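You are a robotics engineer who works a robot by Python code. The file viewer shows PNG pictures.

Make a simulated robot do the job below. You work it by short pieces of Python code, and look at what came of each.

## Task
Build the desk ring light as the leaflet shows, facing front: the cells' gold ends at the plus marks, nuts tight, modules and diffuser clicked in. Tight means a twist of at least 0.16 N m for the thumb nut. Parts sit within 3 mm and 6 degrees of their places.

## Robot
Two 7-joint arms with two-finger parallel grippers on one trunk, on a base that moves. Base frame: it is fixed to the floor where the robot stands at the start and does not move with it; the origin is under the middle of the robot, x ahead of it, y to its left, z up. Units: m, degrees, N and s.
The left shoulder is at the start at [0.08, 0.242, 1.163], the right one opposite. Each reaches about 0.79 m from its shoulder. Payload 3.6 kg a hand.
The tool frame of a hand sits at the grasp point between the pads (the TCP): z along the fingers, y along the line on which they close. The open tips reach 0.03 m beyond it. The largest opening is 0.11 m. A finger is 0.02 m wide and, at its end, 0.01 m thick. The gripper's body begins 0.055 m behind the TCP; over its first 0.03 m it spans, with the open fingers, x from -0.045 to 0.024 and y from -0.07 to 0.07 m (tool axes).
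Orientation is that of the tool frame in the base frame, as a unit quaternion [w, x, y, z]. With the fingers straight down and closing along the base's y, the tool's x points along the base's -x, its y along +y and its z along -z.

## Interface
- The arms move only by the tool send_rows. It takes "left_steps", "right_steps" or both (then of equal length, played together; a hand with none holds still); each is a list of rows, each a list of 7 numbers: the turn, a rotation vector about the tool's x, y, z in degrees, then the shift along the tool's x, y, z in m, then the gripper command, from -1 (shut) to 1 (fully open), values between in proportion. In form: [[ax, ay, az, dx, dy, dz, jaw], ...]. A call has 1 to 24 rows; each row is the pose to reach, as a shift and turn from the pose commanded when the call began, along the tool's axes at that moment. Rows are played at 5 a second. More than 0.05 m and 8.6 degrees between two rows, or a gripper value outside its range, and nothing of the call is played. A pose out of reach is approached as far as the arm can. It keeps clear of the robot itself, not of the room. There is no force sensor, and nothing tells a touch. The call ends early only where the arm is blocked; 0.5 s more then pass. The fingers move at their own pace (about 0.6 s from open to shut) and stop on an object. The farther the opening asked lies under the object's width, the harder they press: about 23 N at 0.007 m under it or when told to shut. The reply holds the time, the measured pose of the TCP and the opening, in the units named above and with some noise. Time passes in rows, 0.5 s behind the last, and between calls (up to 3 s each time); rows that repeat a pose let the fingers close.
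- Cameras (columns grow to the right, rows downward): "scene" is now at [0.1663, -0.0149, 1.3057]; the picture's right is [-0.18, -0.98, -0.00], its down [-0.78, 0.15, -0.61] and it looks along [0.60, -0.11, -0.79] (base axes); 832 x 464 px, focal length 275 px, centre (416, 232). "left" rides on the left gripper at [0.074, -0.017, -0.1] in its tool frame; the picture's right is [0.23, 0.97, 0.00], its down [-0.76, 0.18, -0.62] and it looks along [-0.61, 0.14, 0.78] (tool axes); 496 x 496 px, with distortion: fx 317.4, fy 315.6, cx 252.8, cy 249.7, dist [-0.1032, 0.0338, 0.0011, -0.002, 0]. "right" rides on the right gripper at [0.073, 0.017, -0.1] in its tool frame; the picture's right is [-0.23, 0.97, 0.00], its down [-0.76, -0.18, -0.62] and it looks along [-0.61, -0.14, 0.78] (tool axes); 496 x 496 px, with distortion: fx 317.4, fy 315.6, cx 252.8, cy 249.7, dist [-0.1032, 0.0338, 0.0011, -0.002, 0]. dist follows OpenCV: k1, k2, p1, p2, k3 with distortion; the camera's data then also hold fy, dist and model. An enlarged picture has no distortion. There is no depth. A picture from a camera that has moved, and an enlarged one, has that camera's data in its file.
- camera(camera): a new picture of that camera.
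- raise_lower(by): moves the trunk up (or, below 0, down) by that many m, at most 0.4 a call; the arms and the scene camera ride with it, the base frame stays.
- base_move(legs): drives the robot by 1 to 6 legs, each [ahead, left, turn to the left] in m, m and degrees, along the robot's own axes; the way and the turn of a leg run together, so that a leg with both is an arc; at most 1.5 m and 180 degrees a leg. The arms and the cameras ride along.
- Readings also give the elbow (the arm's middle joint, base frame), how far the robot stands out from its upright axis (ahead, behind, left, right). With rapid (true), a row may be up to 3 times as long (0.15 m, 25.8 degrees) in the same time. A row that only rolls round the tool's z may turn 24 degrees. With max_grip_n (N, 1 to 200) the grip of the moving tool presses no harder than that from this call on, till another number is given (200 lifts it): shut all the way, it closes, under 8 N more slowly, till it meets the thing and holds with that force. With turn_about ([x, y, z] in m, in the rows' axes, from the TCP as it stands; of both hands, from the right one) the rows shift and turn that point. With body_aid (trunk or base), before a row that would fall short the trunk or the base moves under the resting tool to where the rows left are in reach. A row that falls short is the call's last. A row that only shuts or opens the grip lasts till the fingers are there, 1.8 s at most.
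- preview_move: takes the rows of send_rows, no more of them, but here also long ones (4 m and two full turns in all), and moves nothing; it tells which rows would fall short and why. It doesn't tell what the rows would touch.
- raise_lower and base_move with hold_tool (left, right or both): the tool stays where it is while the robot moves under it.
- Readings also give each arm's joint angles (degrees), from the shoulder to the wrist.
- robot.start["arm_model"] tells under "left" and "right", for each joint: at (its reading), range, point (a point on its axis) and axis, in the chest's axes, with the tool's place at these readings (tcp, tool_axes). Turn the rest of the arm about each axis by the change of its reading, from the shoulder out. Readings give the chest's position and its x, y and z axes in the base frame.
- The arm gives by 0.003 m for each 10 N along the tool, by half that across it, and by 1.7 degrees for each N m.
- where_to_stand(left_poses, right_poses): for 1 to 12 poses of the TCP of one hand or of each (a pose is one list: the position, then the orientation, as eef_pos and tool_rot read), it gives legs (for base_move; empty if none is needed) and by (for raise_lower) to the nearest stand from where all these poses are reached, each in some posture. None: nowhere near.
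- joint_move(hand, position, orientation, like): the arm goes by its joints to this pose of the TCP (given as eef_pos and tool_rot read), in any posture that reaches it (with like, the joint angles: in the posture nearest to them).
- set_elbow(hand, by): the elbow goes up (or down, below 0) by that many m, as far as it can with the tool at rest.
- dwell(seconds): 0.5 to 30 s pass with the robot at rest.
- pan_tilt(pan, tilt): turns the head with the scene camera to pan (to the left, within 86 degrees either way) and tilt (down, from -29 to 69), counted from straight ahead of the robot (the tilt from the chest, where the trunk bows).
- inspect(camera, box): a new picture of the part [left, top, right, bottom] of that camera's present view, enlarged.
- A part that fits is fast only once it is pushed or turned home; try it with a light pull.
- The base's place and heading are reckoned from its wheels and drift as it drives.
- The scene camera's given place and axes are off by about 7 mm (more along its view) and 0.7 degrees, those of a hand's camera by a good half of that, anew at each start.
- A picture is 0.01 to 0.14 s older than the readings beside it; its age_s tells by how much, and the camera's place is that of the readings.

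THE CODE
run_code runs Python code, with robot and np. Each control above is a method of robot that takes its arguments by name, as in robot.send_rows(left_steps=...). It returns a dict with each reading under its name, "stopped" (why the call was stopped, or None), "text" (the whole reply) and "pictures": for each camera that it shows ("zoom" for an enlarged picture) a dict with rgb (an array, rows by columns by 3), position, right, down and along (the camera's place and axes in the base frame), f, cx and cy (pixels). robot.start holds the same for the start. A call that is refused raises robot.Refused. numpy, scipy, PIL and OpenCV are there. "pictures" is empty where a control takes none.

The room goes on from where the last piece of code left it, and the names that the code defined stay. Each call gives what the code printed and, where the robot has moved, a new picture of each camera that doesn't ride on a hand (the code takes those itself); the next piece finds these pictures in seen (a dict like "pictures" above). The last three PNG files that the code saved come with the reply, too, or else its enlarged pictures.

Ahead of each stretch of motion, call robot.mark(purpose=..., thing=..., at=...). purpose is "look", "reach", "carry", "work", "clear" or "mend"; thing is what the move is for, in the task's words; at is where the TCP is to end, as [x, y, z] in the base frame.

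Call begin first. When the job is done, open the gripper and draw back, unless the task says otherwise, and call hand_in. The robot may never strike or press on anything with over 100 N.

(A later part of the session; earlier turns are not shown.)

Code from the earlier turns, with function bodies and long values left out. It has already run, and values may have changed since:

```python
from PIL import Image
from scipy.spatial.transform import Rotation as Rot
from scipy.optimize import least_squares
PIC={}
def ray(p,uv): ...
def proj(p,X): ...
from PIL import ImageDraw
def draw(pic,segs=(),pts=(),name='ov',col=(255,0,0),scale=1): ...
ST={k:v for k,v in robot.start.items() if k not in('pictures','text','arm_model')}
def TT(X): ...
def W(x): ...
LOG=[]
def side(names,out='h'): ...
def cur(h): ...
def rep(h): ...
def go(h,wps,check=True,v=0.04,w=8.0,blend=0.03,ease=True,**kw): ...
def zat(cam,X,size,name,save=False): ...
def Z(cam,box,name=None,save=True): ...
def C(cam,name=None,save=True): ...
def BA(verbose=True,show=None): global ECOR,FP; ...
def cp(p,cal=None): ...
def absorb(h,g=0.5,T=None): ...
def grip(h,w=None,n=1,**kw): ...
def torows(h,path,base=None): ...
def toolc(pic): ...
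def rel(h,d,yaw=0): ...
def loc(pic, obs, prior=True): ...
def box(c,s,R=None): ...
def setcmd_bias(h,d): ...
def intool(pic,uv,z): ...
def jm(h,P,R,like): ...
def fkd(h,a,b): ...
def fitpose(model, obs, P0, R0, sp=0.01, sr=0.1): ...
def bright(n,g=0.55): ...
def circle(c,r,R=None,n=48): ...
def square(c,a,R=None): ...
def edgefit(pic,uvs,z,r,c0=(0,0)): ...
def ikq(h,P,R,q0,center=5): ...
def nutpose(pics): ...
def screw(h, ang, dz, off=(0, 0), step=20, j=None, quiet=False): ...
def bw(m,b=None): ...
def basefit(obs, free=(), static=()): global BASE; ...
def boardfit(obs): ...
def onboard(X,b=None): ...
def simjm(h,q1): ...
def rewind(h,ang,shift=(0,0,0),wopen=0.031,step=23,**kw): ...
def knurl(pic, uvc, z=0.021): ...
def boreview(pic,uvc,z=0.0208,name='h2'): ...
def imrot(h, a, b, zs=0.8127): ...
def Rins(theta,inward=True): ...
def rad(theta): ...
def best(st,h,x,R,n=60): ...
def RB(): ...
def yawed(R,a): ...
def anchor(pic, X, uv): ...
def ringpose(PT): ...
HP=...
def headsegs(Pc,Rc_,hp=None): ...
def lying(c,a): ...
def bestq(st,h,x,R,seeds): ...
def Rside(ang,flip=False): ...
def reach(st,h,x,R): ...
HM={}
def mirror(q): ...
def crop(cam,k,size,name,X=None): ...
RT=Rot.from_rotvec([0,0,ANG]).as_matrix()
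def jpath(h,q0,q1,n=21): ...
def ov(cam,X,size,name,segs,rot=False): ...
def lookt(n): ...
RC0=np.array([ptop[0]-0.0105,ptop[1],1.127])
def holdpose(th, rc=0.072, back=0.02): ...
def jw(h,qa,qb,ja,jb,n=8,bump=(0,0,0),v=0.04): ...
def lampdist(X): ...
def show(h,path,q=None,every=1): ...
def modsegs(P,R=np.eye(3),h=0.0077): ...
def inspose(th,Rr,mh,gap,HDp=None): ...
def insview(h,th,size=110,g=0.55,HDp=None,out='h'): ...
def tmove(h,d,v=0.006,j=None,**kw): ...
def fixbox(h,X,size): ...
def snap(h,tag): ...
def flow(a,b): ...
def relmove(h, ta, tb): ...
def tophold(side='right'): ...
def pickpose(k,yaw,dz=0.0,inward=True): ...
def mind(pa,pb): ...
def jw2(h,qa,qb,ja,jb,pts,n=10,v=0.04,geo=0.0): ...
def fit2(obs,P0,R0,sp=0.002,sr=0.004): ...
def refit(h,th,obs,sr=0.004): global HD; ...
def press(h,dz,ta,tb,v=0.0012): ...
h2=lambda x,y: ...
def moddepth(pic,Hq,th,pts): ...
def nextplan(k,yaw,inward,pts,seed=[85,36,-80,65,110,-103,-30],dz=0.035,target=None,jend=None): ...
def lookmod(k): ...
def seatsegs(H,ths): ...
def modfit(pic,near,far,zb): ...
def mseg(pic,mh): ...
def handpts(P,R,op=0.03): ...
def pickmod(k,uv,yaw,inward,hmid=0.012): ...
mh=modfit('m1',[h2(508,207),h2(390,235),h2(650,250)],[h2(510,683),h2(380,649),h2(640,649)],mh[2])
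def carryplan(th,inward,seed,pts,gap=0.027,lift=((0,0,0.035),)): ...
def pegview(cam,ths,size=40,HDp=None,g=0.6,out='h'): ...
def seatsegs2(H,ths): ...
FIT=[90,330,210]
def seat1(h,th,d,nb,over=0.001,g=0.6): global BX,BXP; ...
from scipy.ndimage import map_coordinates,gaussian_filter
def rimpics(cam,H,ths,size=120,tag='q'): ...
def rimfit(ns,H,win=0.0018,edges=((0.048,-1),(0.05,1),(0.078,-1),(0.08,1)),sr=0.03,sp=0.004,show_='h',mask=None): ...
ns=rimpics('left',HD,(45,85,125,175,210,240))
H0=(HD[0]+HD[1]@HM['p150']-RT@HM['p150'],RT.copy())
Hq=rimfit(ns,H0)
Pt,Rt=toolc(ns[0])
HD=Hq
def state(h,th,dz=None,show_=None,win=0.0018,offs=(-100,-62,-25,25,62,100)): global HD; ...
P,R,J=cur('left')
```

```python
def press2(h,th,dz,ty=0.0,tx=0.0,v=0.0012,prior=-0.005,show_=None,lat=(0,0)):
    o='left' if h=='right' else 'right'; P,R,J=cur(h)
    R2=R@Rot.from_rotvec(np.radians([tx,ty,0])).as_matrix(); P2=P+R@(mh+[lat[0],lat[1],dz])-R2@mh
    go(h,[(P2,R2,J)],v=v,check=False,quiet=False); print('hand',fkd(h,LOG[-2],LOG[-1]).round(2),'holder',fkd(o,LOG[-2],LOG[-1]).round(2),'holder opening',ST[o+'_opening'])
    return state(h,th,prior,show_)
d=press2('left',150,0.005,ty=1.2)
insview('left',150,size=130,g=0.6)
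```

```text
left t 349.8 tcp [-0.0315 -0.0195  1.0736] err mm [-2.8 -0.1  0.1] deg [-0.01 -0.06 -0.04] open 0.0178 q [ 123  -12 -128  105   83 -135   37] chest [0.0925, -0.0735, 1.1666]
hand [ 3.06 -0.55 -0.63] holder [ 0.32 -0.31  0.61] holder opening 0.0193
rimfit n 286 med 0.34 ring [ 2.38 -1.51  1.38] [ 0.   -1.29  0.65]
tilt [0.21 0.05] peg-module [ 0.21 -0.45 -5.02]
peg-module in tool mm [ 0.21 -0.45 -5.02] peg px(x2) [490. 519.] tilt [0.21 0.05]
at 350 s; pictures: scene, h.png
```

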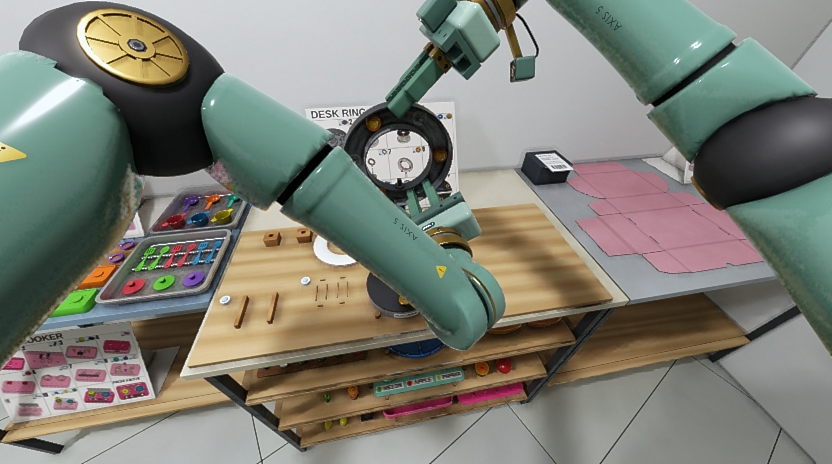

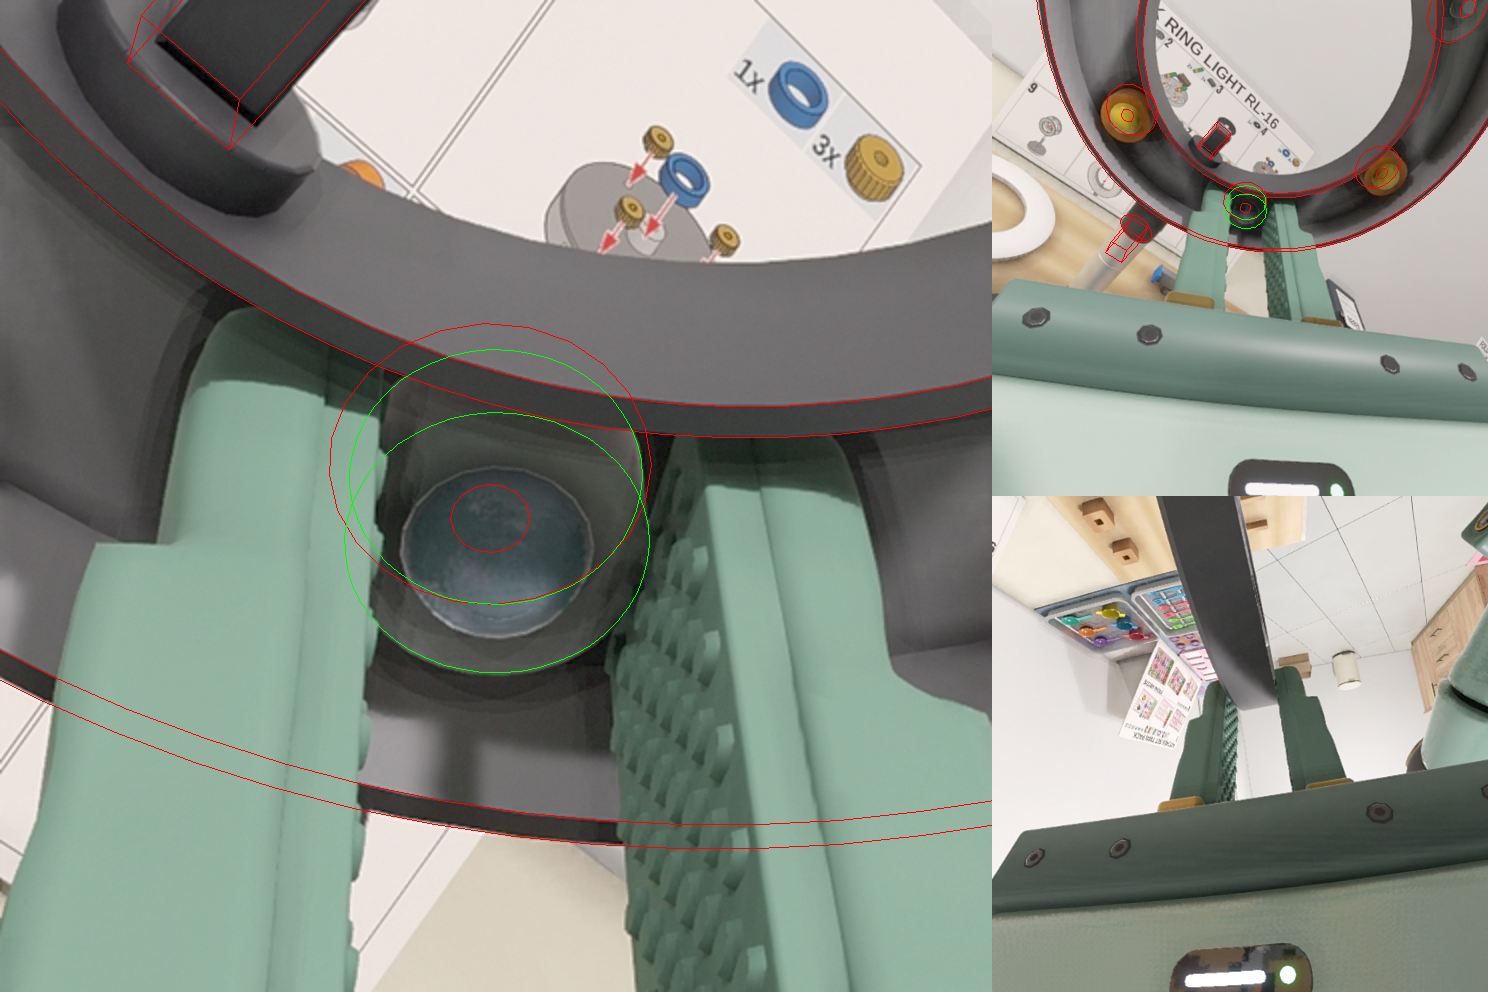

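```python
d=press2('left',150,0.004,ty=0.5,lat=(0,-0.0002))
```

```text
left t 350.9 tcp [-0.0303 -0.0199  1.0744] err mm [-5.6 -0.5  1.2] deg [-0.02 -0.24 -0.39] open 0.0178 q [ 121  -10 -125  105   82 -139   37] chest [0.0934, -0.0743, 1.1642]
hand [0.45 0.28 3.4 ] holder [-0.45  0.23  4.02] holder opening 0.0193
rimfit n 292 med 0.37 ring [ 3.2  -1.35  2.21] [-0.   -1.4   1.07]
tilt [ 0.02 -0.55] peg-module [ 0.23 -0.34 -5.15]
at 351 s; pictures: scene, 1284_zoom.png, 1287_zoom.png, 1290_zoom.png
```

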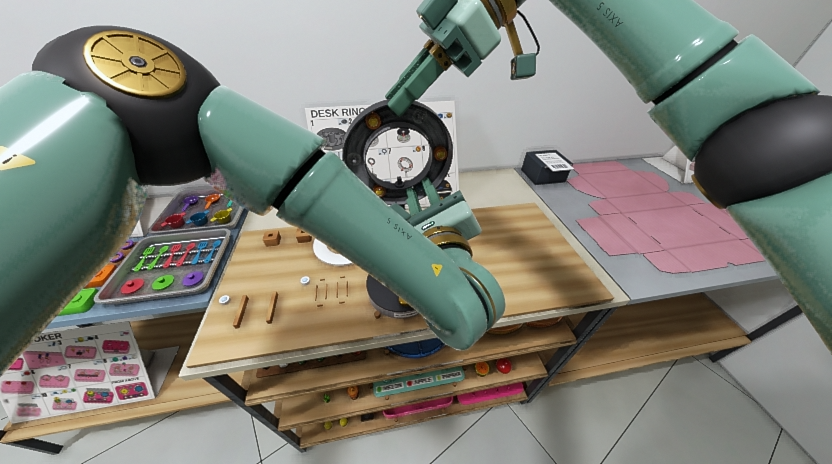

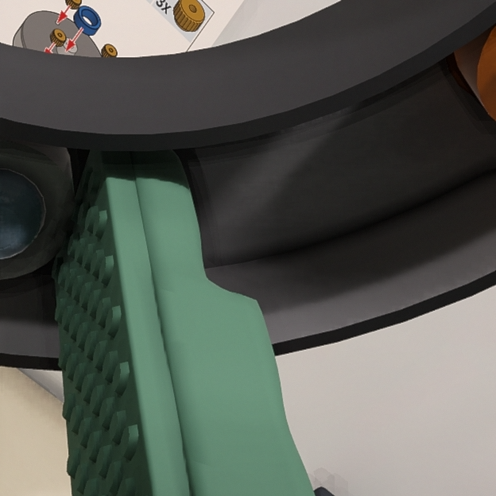

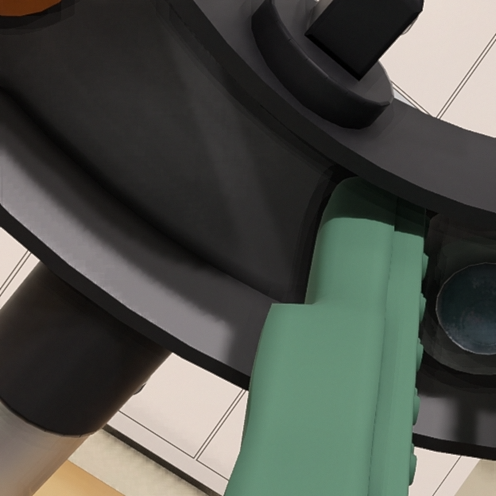

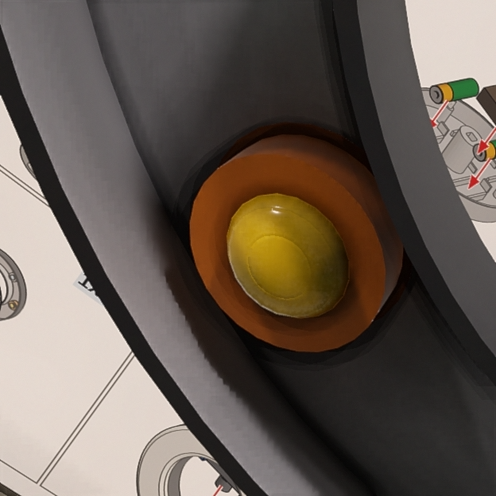

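```python
d=press2('left',150,-0.0155,ty=-2.4,v=0.003,prior=-0.004,show_='h2')
insview('left',150,size=130,g=0.6)
```

```text
left t 352.8 tcp [-0.0401 -0.0177  1.0741] err mm [0.  1.2 0. ] deg [-0.12  0.21  0.22] open 0.0178 q [ 121   -9 -124  108   84 -139   36] chest [0.0939, -0.0746, 1.1643]
hand [-10.28   0.57   0.39] holder [-1.71  0.71 -0.51] holder opening 0.0192
rimfit n 159 med 0.41 ring [-4.19  1.26  0.14] [ 0.02 -1.01 -0.96]
tilt [1.19 1.56] peg-module [ 0.5  -1.05 -4.48]
peg-module in tool mm [ 0.5  -1.05 -4.48] peg px(x2) [490. 516.] tilt [1.19 1.56]
at 353 s; pictures: scene, h2.png, h.png
```

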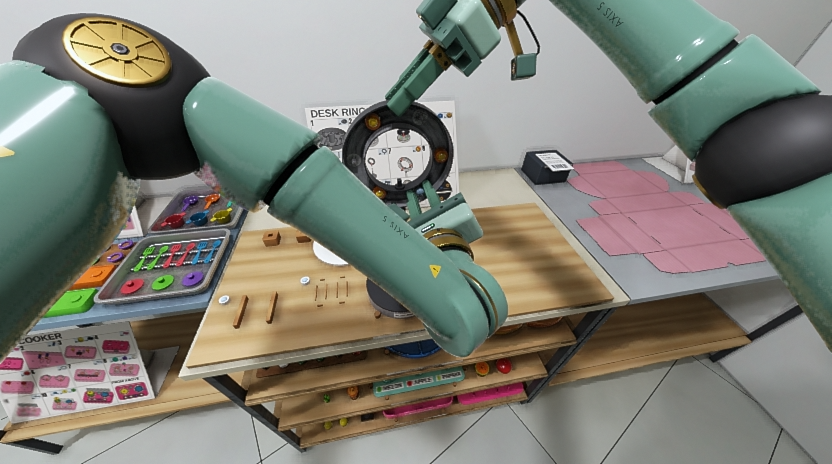

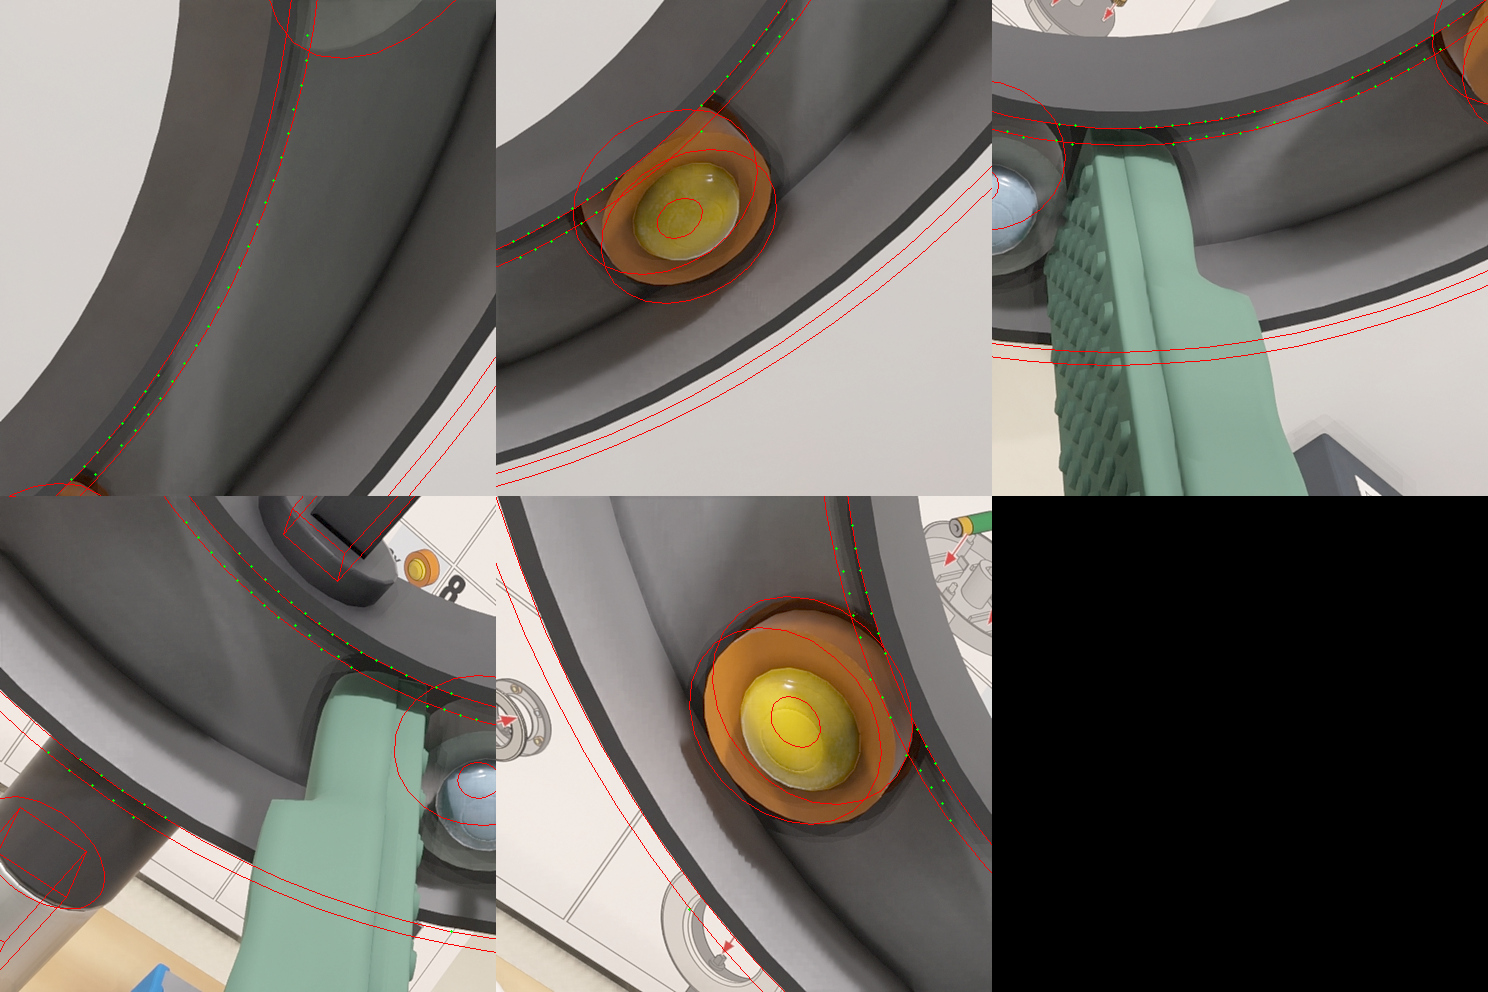

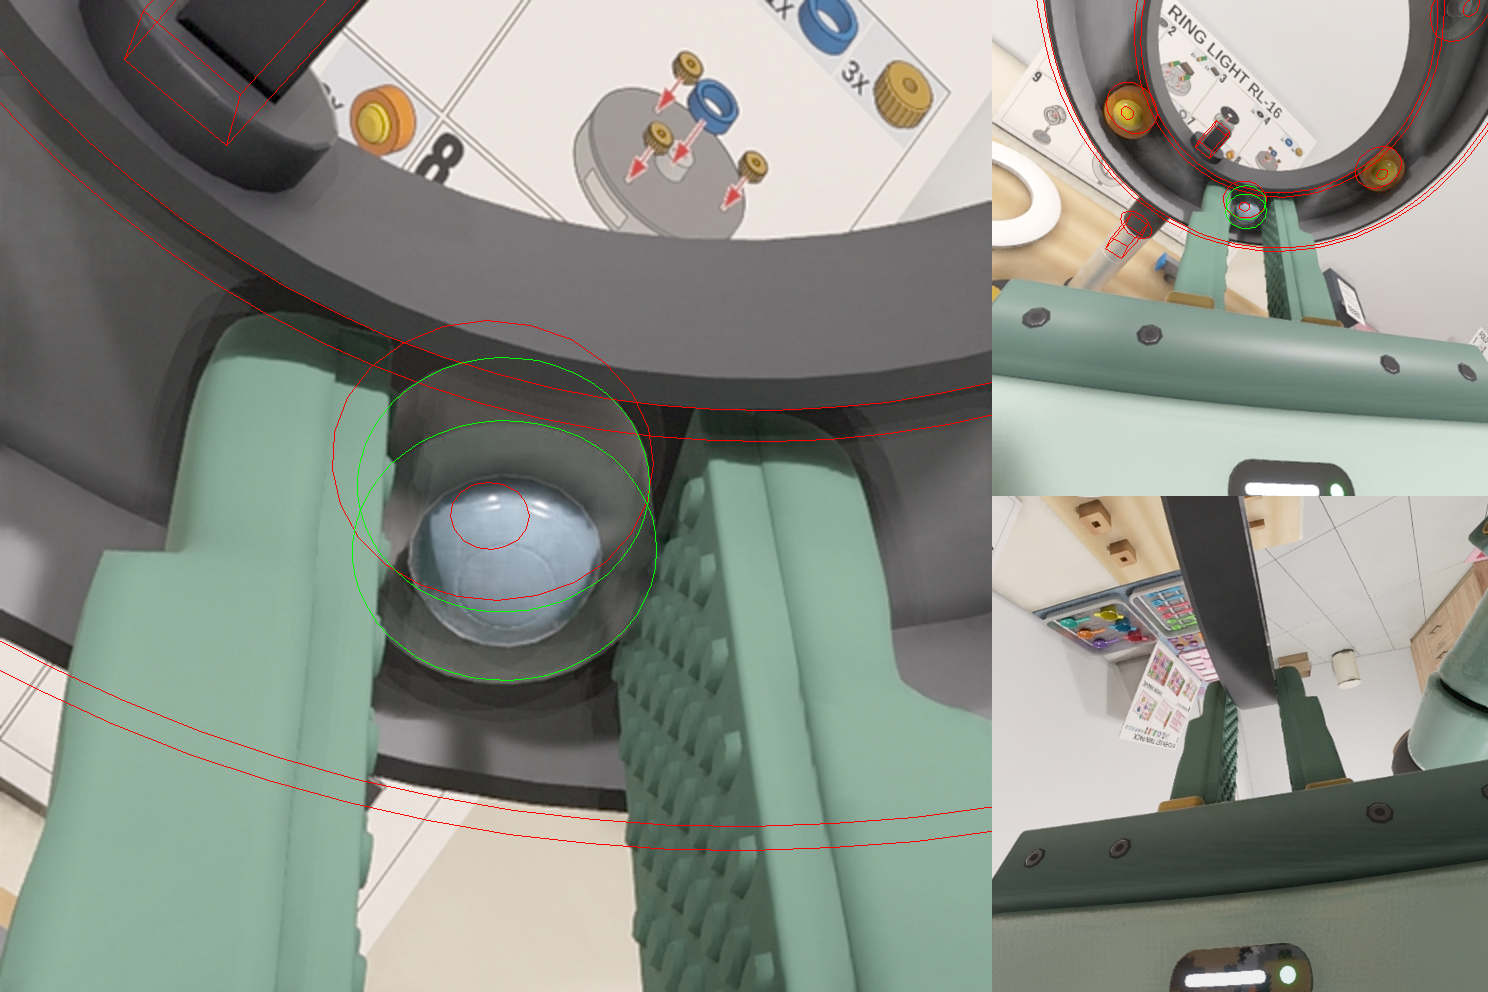

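```python
HD=(W(RC0+[-0.0006,-0.0004,0.0015]),RT.copy())
d=state('left',150,-0.0003,None)
for th in(90,210): zat('left',HD[0]+HD[1]@(HM[f'm{th}']+[0.004,0,0]),64,f'g{th}')
RY=HD[1]@np.array([[0,0,1.],[1,0,0],[0,1,0]])
ims=[]
for th in(90,210):
    c=HD[0]+HD[1]@(rad(th)*0.064); S=circle(c+HD[1][:,0]*0.0175,0.0105,RY)+circle(c+HD[1][:,0]*0.0175,0.0095,RY)+circle(c+HD[1][:,0]*0.009,0.0095,RY)
    PIC['tmp']=dict(PIC[f'g{th}']); PIC['tmp']['rgb']=bright(f'g{th}',0.55); ims.append(draw('tmp',S,name=None,scale=2,col=(0,255,255)))
side(ims,'h')
```

```text
rimfit n 308 med 0.41 ring [-0.37  0.33  1.  ] [0.   0.54 0.21]
tilt [ 0.43 -0.23] peg-module [ 0.67 -0.14 -1.51]
at 353 s; pictures: h.png
```

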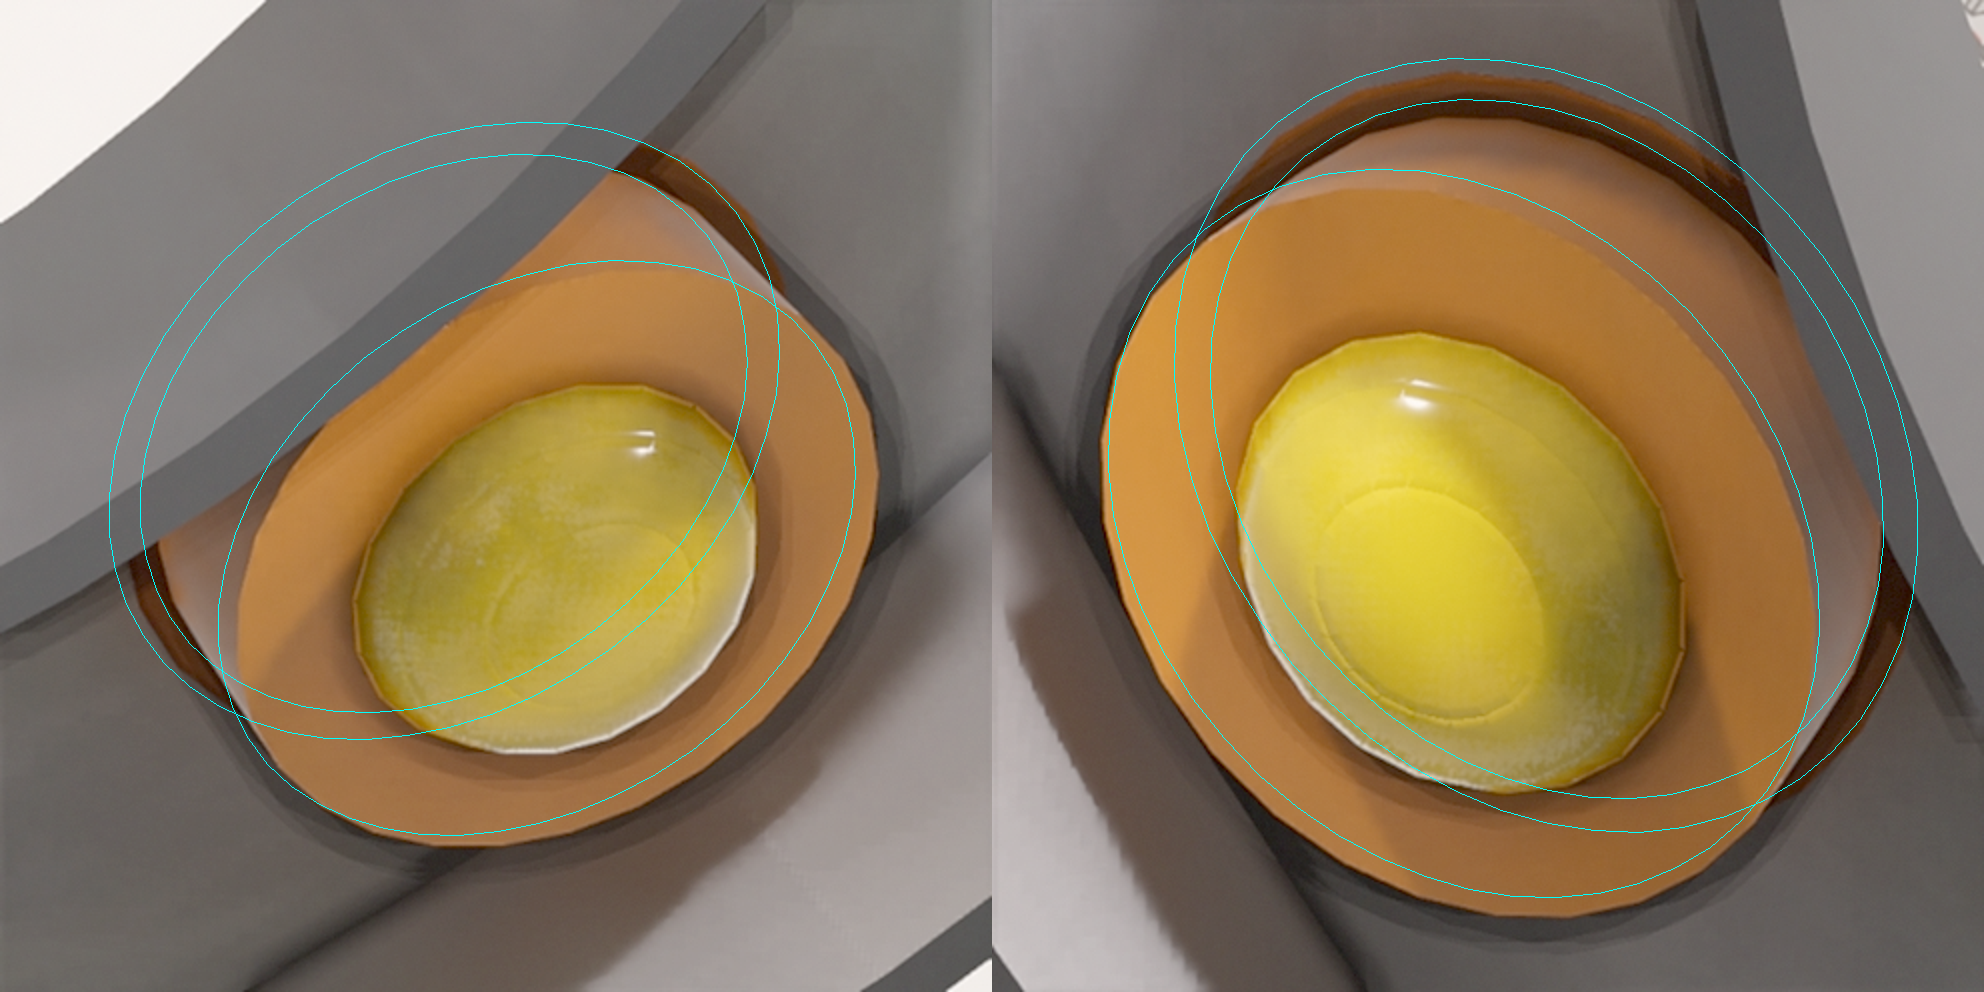

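```python
HP['floor']=0.0168
for th in range(30,360,60): HM[f'm{th}']=rad(th)*0.064+[0.0083,0,0]; HM[f'c{th}']=rad(th)*0.064+[0.0168,0,0]
P,R,J=cur('left'); R2=R@Rot.from_rotvec(np.radians([0,0.7,0])).as_matrix()
go('left',[(P+R@(mh+[0,0,-0.004])-R@mh,R,J,0.003),(P+R@(mh+[0,0,-0.019])-R2@mh,R2,J,0.006)],check=False,blend=0.001)
d=state('left',150,0.0165,'h2',win=0.0022)
insview('left',150,size=130,g=0.6)
```

```text
left t 354.1 tcp [-0.0599 -0.018   1.0742] err mm [-0.7  1.   0.3] deg [-0.28  0.02 -0.18] open 0.0178 q [ 124  -12 -124  110   91 -143   44] chest [0.093, -0.0747, 1.1632]
rimfit n 362 med 0.43 ring [-0.72 -0.41  0.87] [-0.    0.45  0.11]
tilt [-0.27 -0.3 ] peg-module [-0.44  0.02 17.9 ]
peg-module in tool mm [-0.44  0.02 17.9 ] peg px(x2) [493. 443.] tilt [-0.27 -0.3 ]
at 354 s; pictures: scene, h2.png, h.png
```

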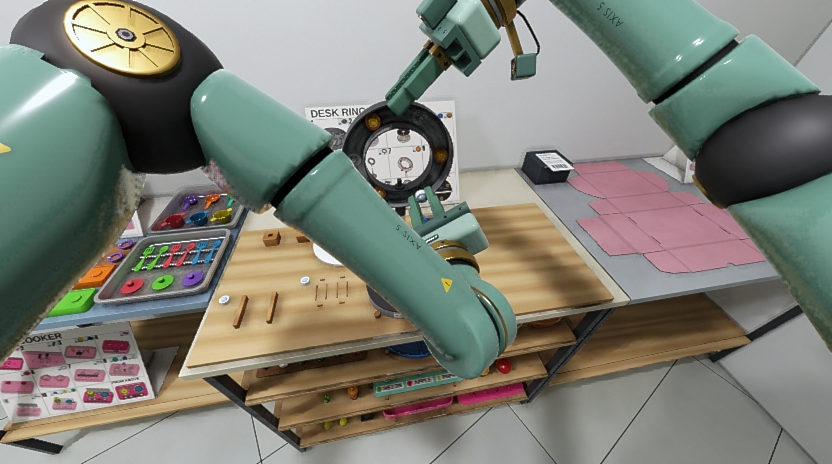

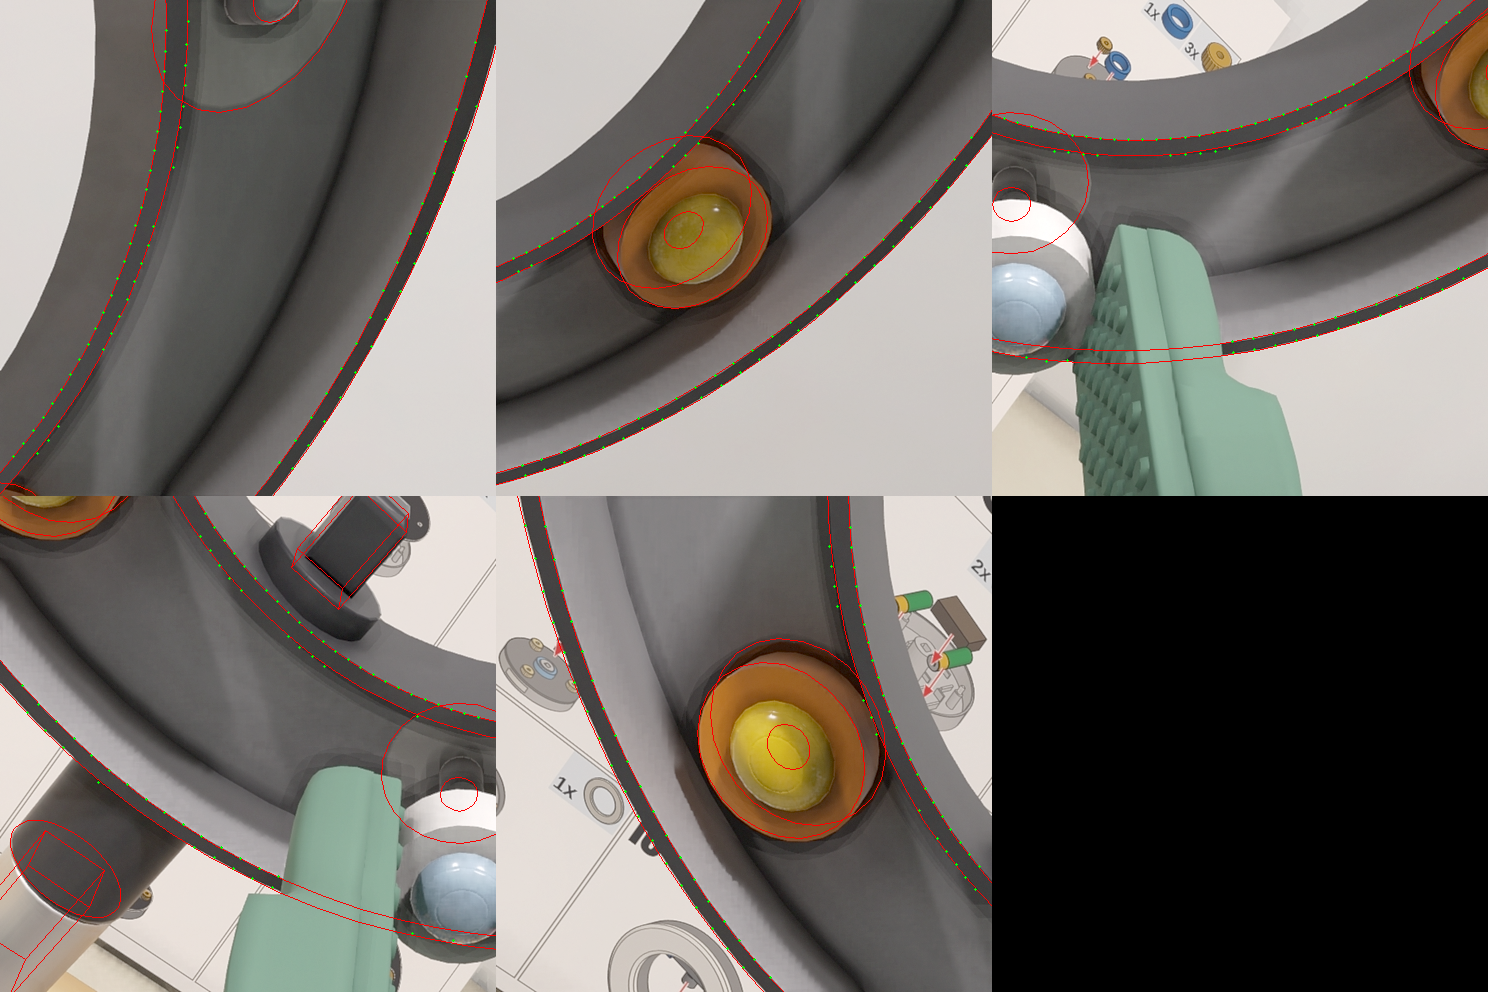

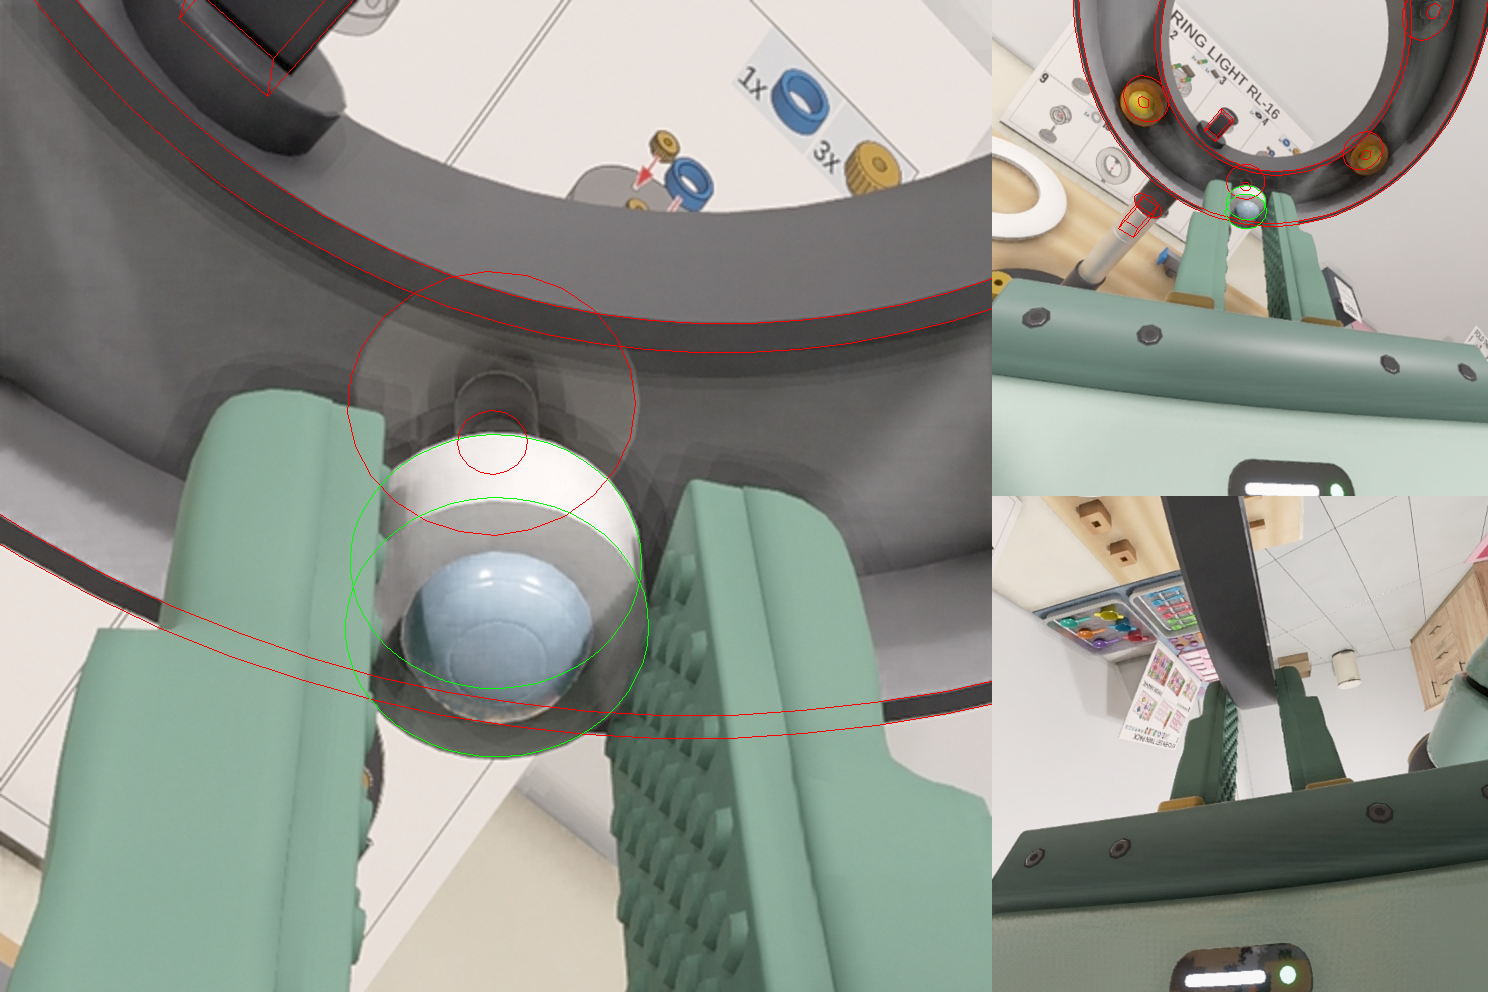

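```python
P,R,J=cur('left'); R2=R@Rot.from_rotvec(np.radians([0,1.0,0])).as_matrix()
go('left',[(P+R@[-0.0001,0.0,0.0165],R,J,0.005),(P+R@[-0.0001,0.0,0.0235],R,J,0.0015),(P+R@(mh+[-0.0001,-0.0002,0.0295])-R2@mh,R2,J,0.0012)],check=False,blend=0.0003)
print(fkd('left',LOG[-2],LOG[-1]),fkd('right',LOG[-2],LOG[-1]))
d=state('left',150,-0.005,'h2')
insview('left',150,size=130,g=0.6)
```

```text
left t 357.1 tcp [-0.0319 -0.0187  1.074 ] err mm [-2.3  0.5  0.8] deg [-0.05 -0.04 -0.17] open 0.0178 q [ 121   -9 -125  106   82 -139   36] chest [0.0928, -0.0746, 1.1632]
[27.8526 -0.8492 -0.3112] [ 0.7409 -0.4047  0.2561]
rimfit n 290 med 0.38 ring [ 2.12 -0.63  1.63] [ 0.   -1.14  0.6 ]
tilt [ 0.35 -0.07] peg-module [ 0.2  -0.17 -5.14]
peg-module in tool mm [ 0.2  -0.17 -5.14] peg px(x2) [495. 521.] tilt [ 0.35 -0.07]
at 357 s; pictures: scene, h2.png, h.png
```

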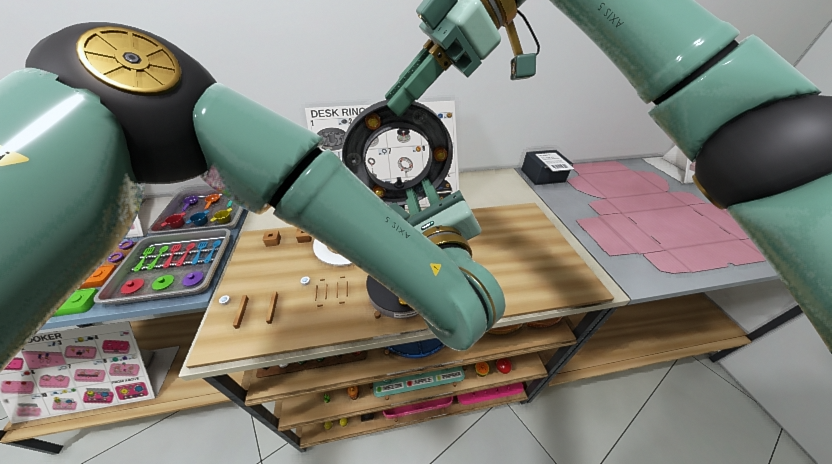

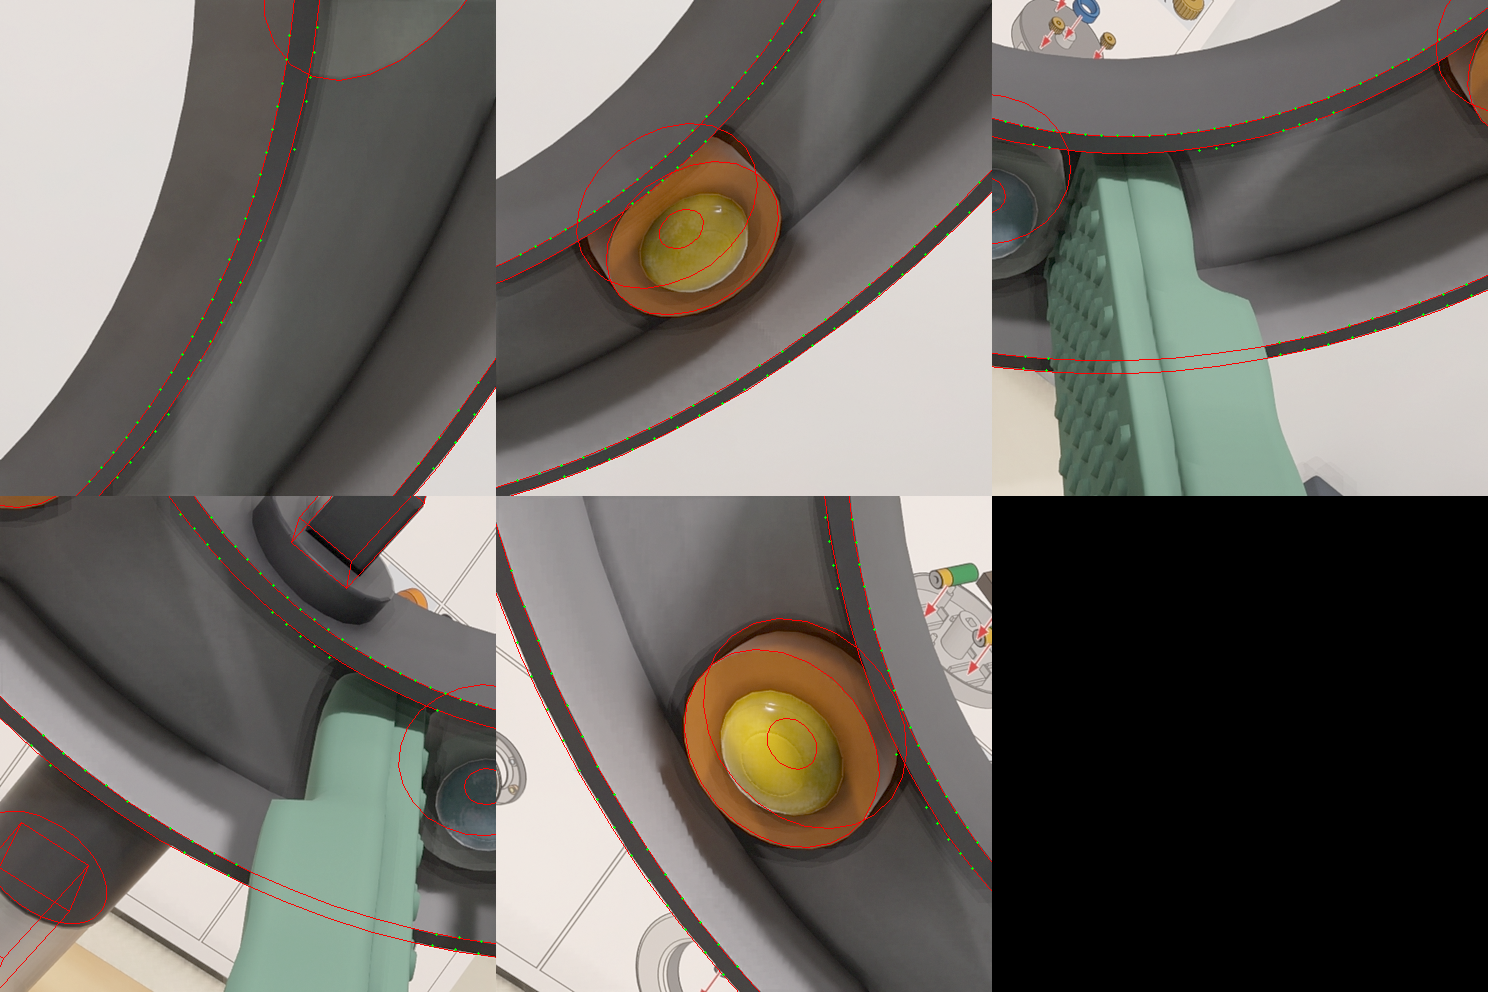

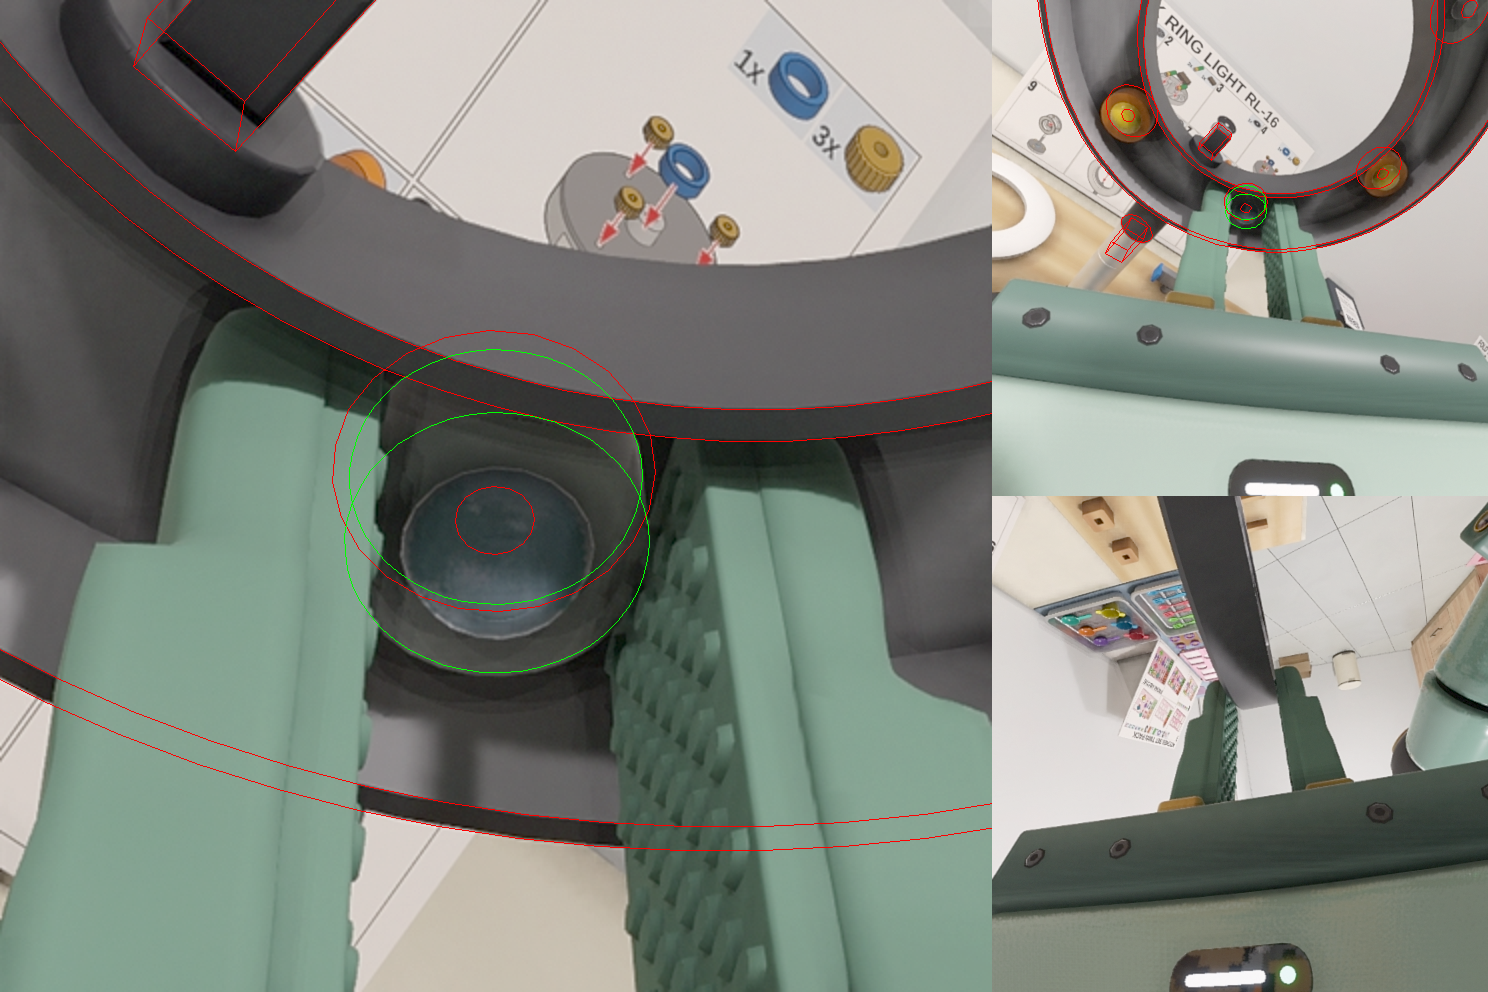

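```python
d=press2('left',150,0.006,ty=0.7,show_=None)
def pulltest(h,th,dz,ty=0.0,v=0.003):
    global HD
    o='left' if h=='right' else 'right'; P,R,J=cur(h)
    R2=R@Rot.from_rotvec(np.radians([0,ty,0])).as_matrix(); P2=P+R@(mh+[0,0,dz])-R2@mh
    go(h,[(P2,R2,J)],v=v,check=False); print('hand',fkd(h,LOG[-2],LOG[-1]).round(2),'holder',fkd(o,LOG[-2],LOG[-1]).round(2))
    Hs=[]
    for pr_ in(-0.005,-0.0015):
        HD=(W(RC0),RT.copy()); state(h,th,pr_,None); Hs.append(HD)
    HD=Hs[0]; insview(h,th,size=130,g=0.6)
pulltest('left',150,-0.0165,-2.2)
```

```text
left t 358.3 tcp [-0.0294 -0.0189  1.0747] err mm [-5.7  0.4  1.8] deg [ 0.08 -0.25 -0.12] open 0.0178 q [ 120  -10 -125  105   82 -139   36] chest [0.0929, -0.0744, 1.1651]
hand [ 2.47 -0.84 -0.29] holder [ 0.86 -0.5   0.16] holder opening 0.0197
rimfit n 290 med 0.42 ring [ 3.12 -0.85  1.8 ] [-0.01 -1.34  1.55]
tilt [ 0.11 -0.93] peg-module [ 0.34 -0.03 -5.66]
left t 360.0 tcp [-0.0394 -0.0188  1.074 ] err mm [0.7 0.1 0.3] deg [0.16 0.21 0.26] open 0.0178 q [ 121   -9 -124  107   84 -139   37] chest [0.0934, -0.0747, 1.1651]
hand [-11.72   0.54  -0.  ] holder [-1.6   0.91 -0.42]
rimfit n 162 med 0.49 ring [-3.95  0.27  0.67] [ 0.   -1.21 -0.82]
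tilt [1.18 1.66] peg-module [ 0.58 -0.83 -3.65]
rimfit n 304 med 0.41 ring [-0.07 -0.66  1.56] [0.   0.39 0.39]
tilt [ 0.4  -0.19] peg-module [ 0.74  0.06 -0.65]
peg-module in tool mm [ 0.58 -0.83 -3.65] peg px(x2) [493. 517.] tilt [1.18 1.66]
at 360 s; pictures: scene, h.png
```

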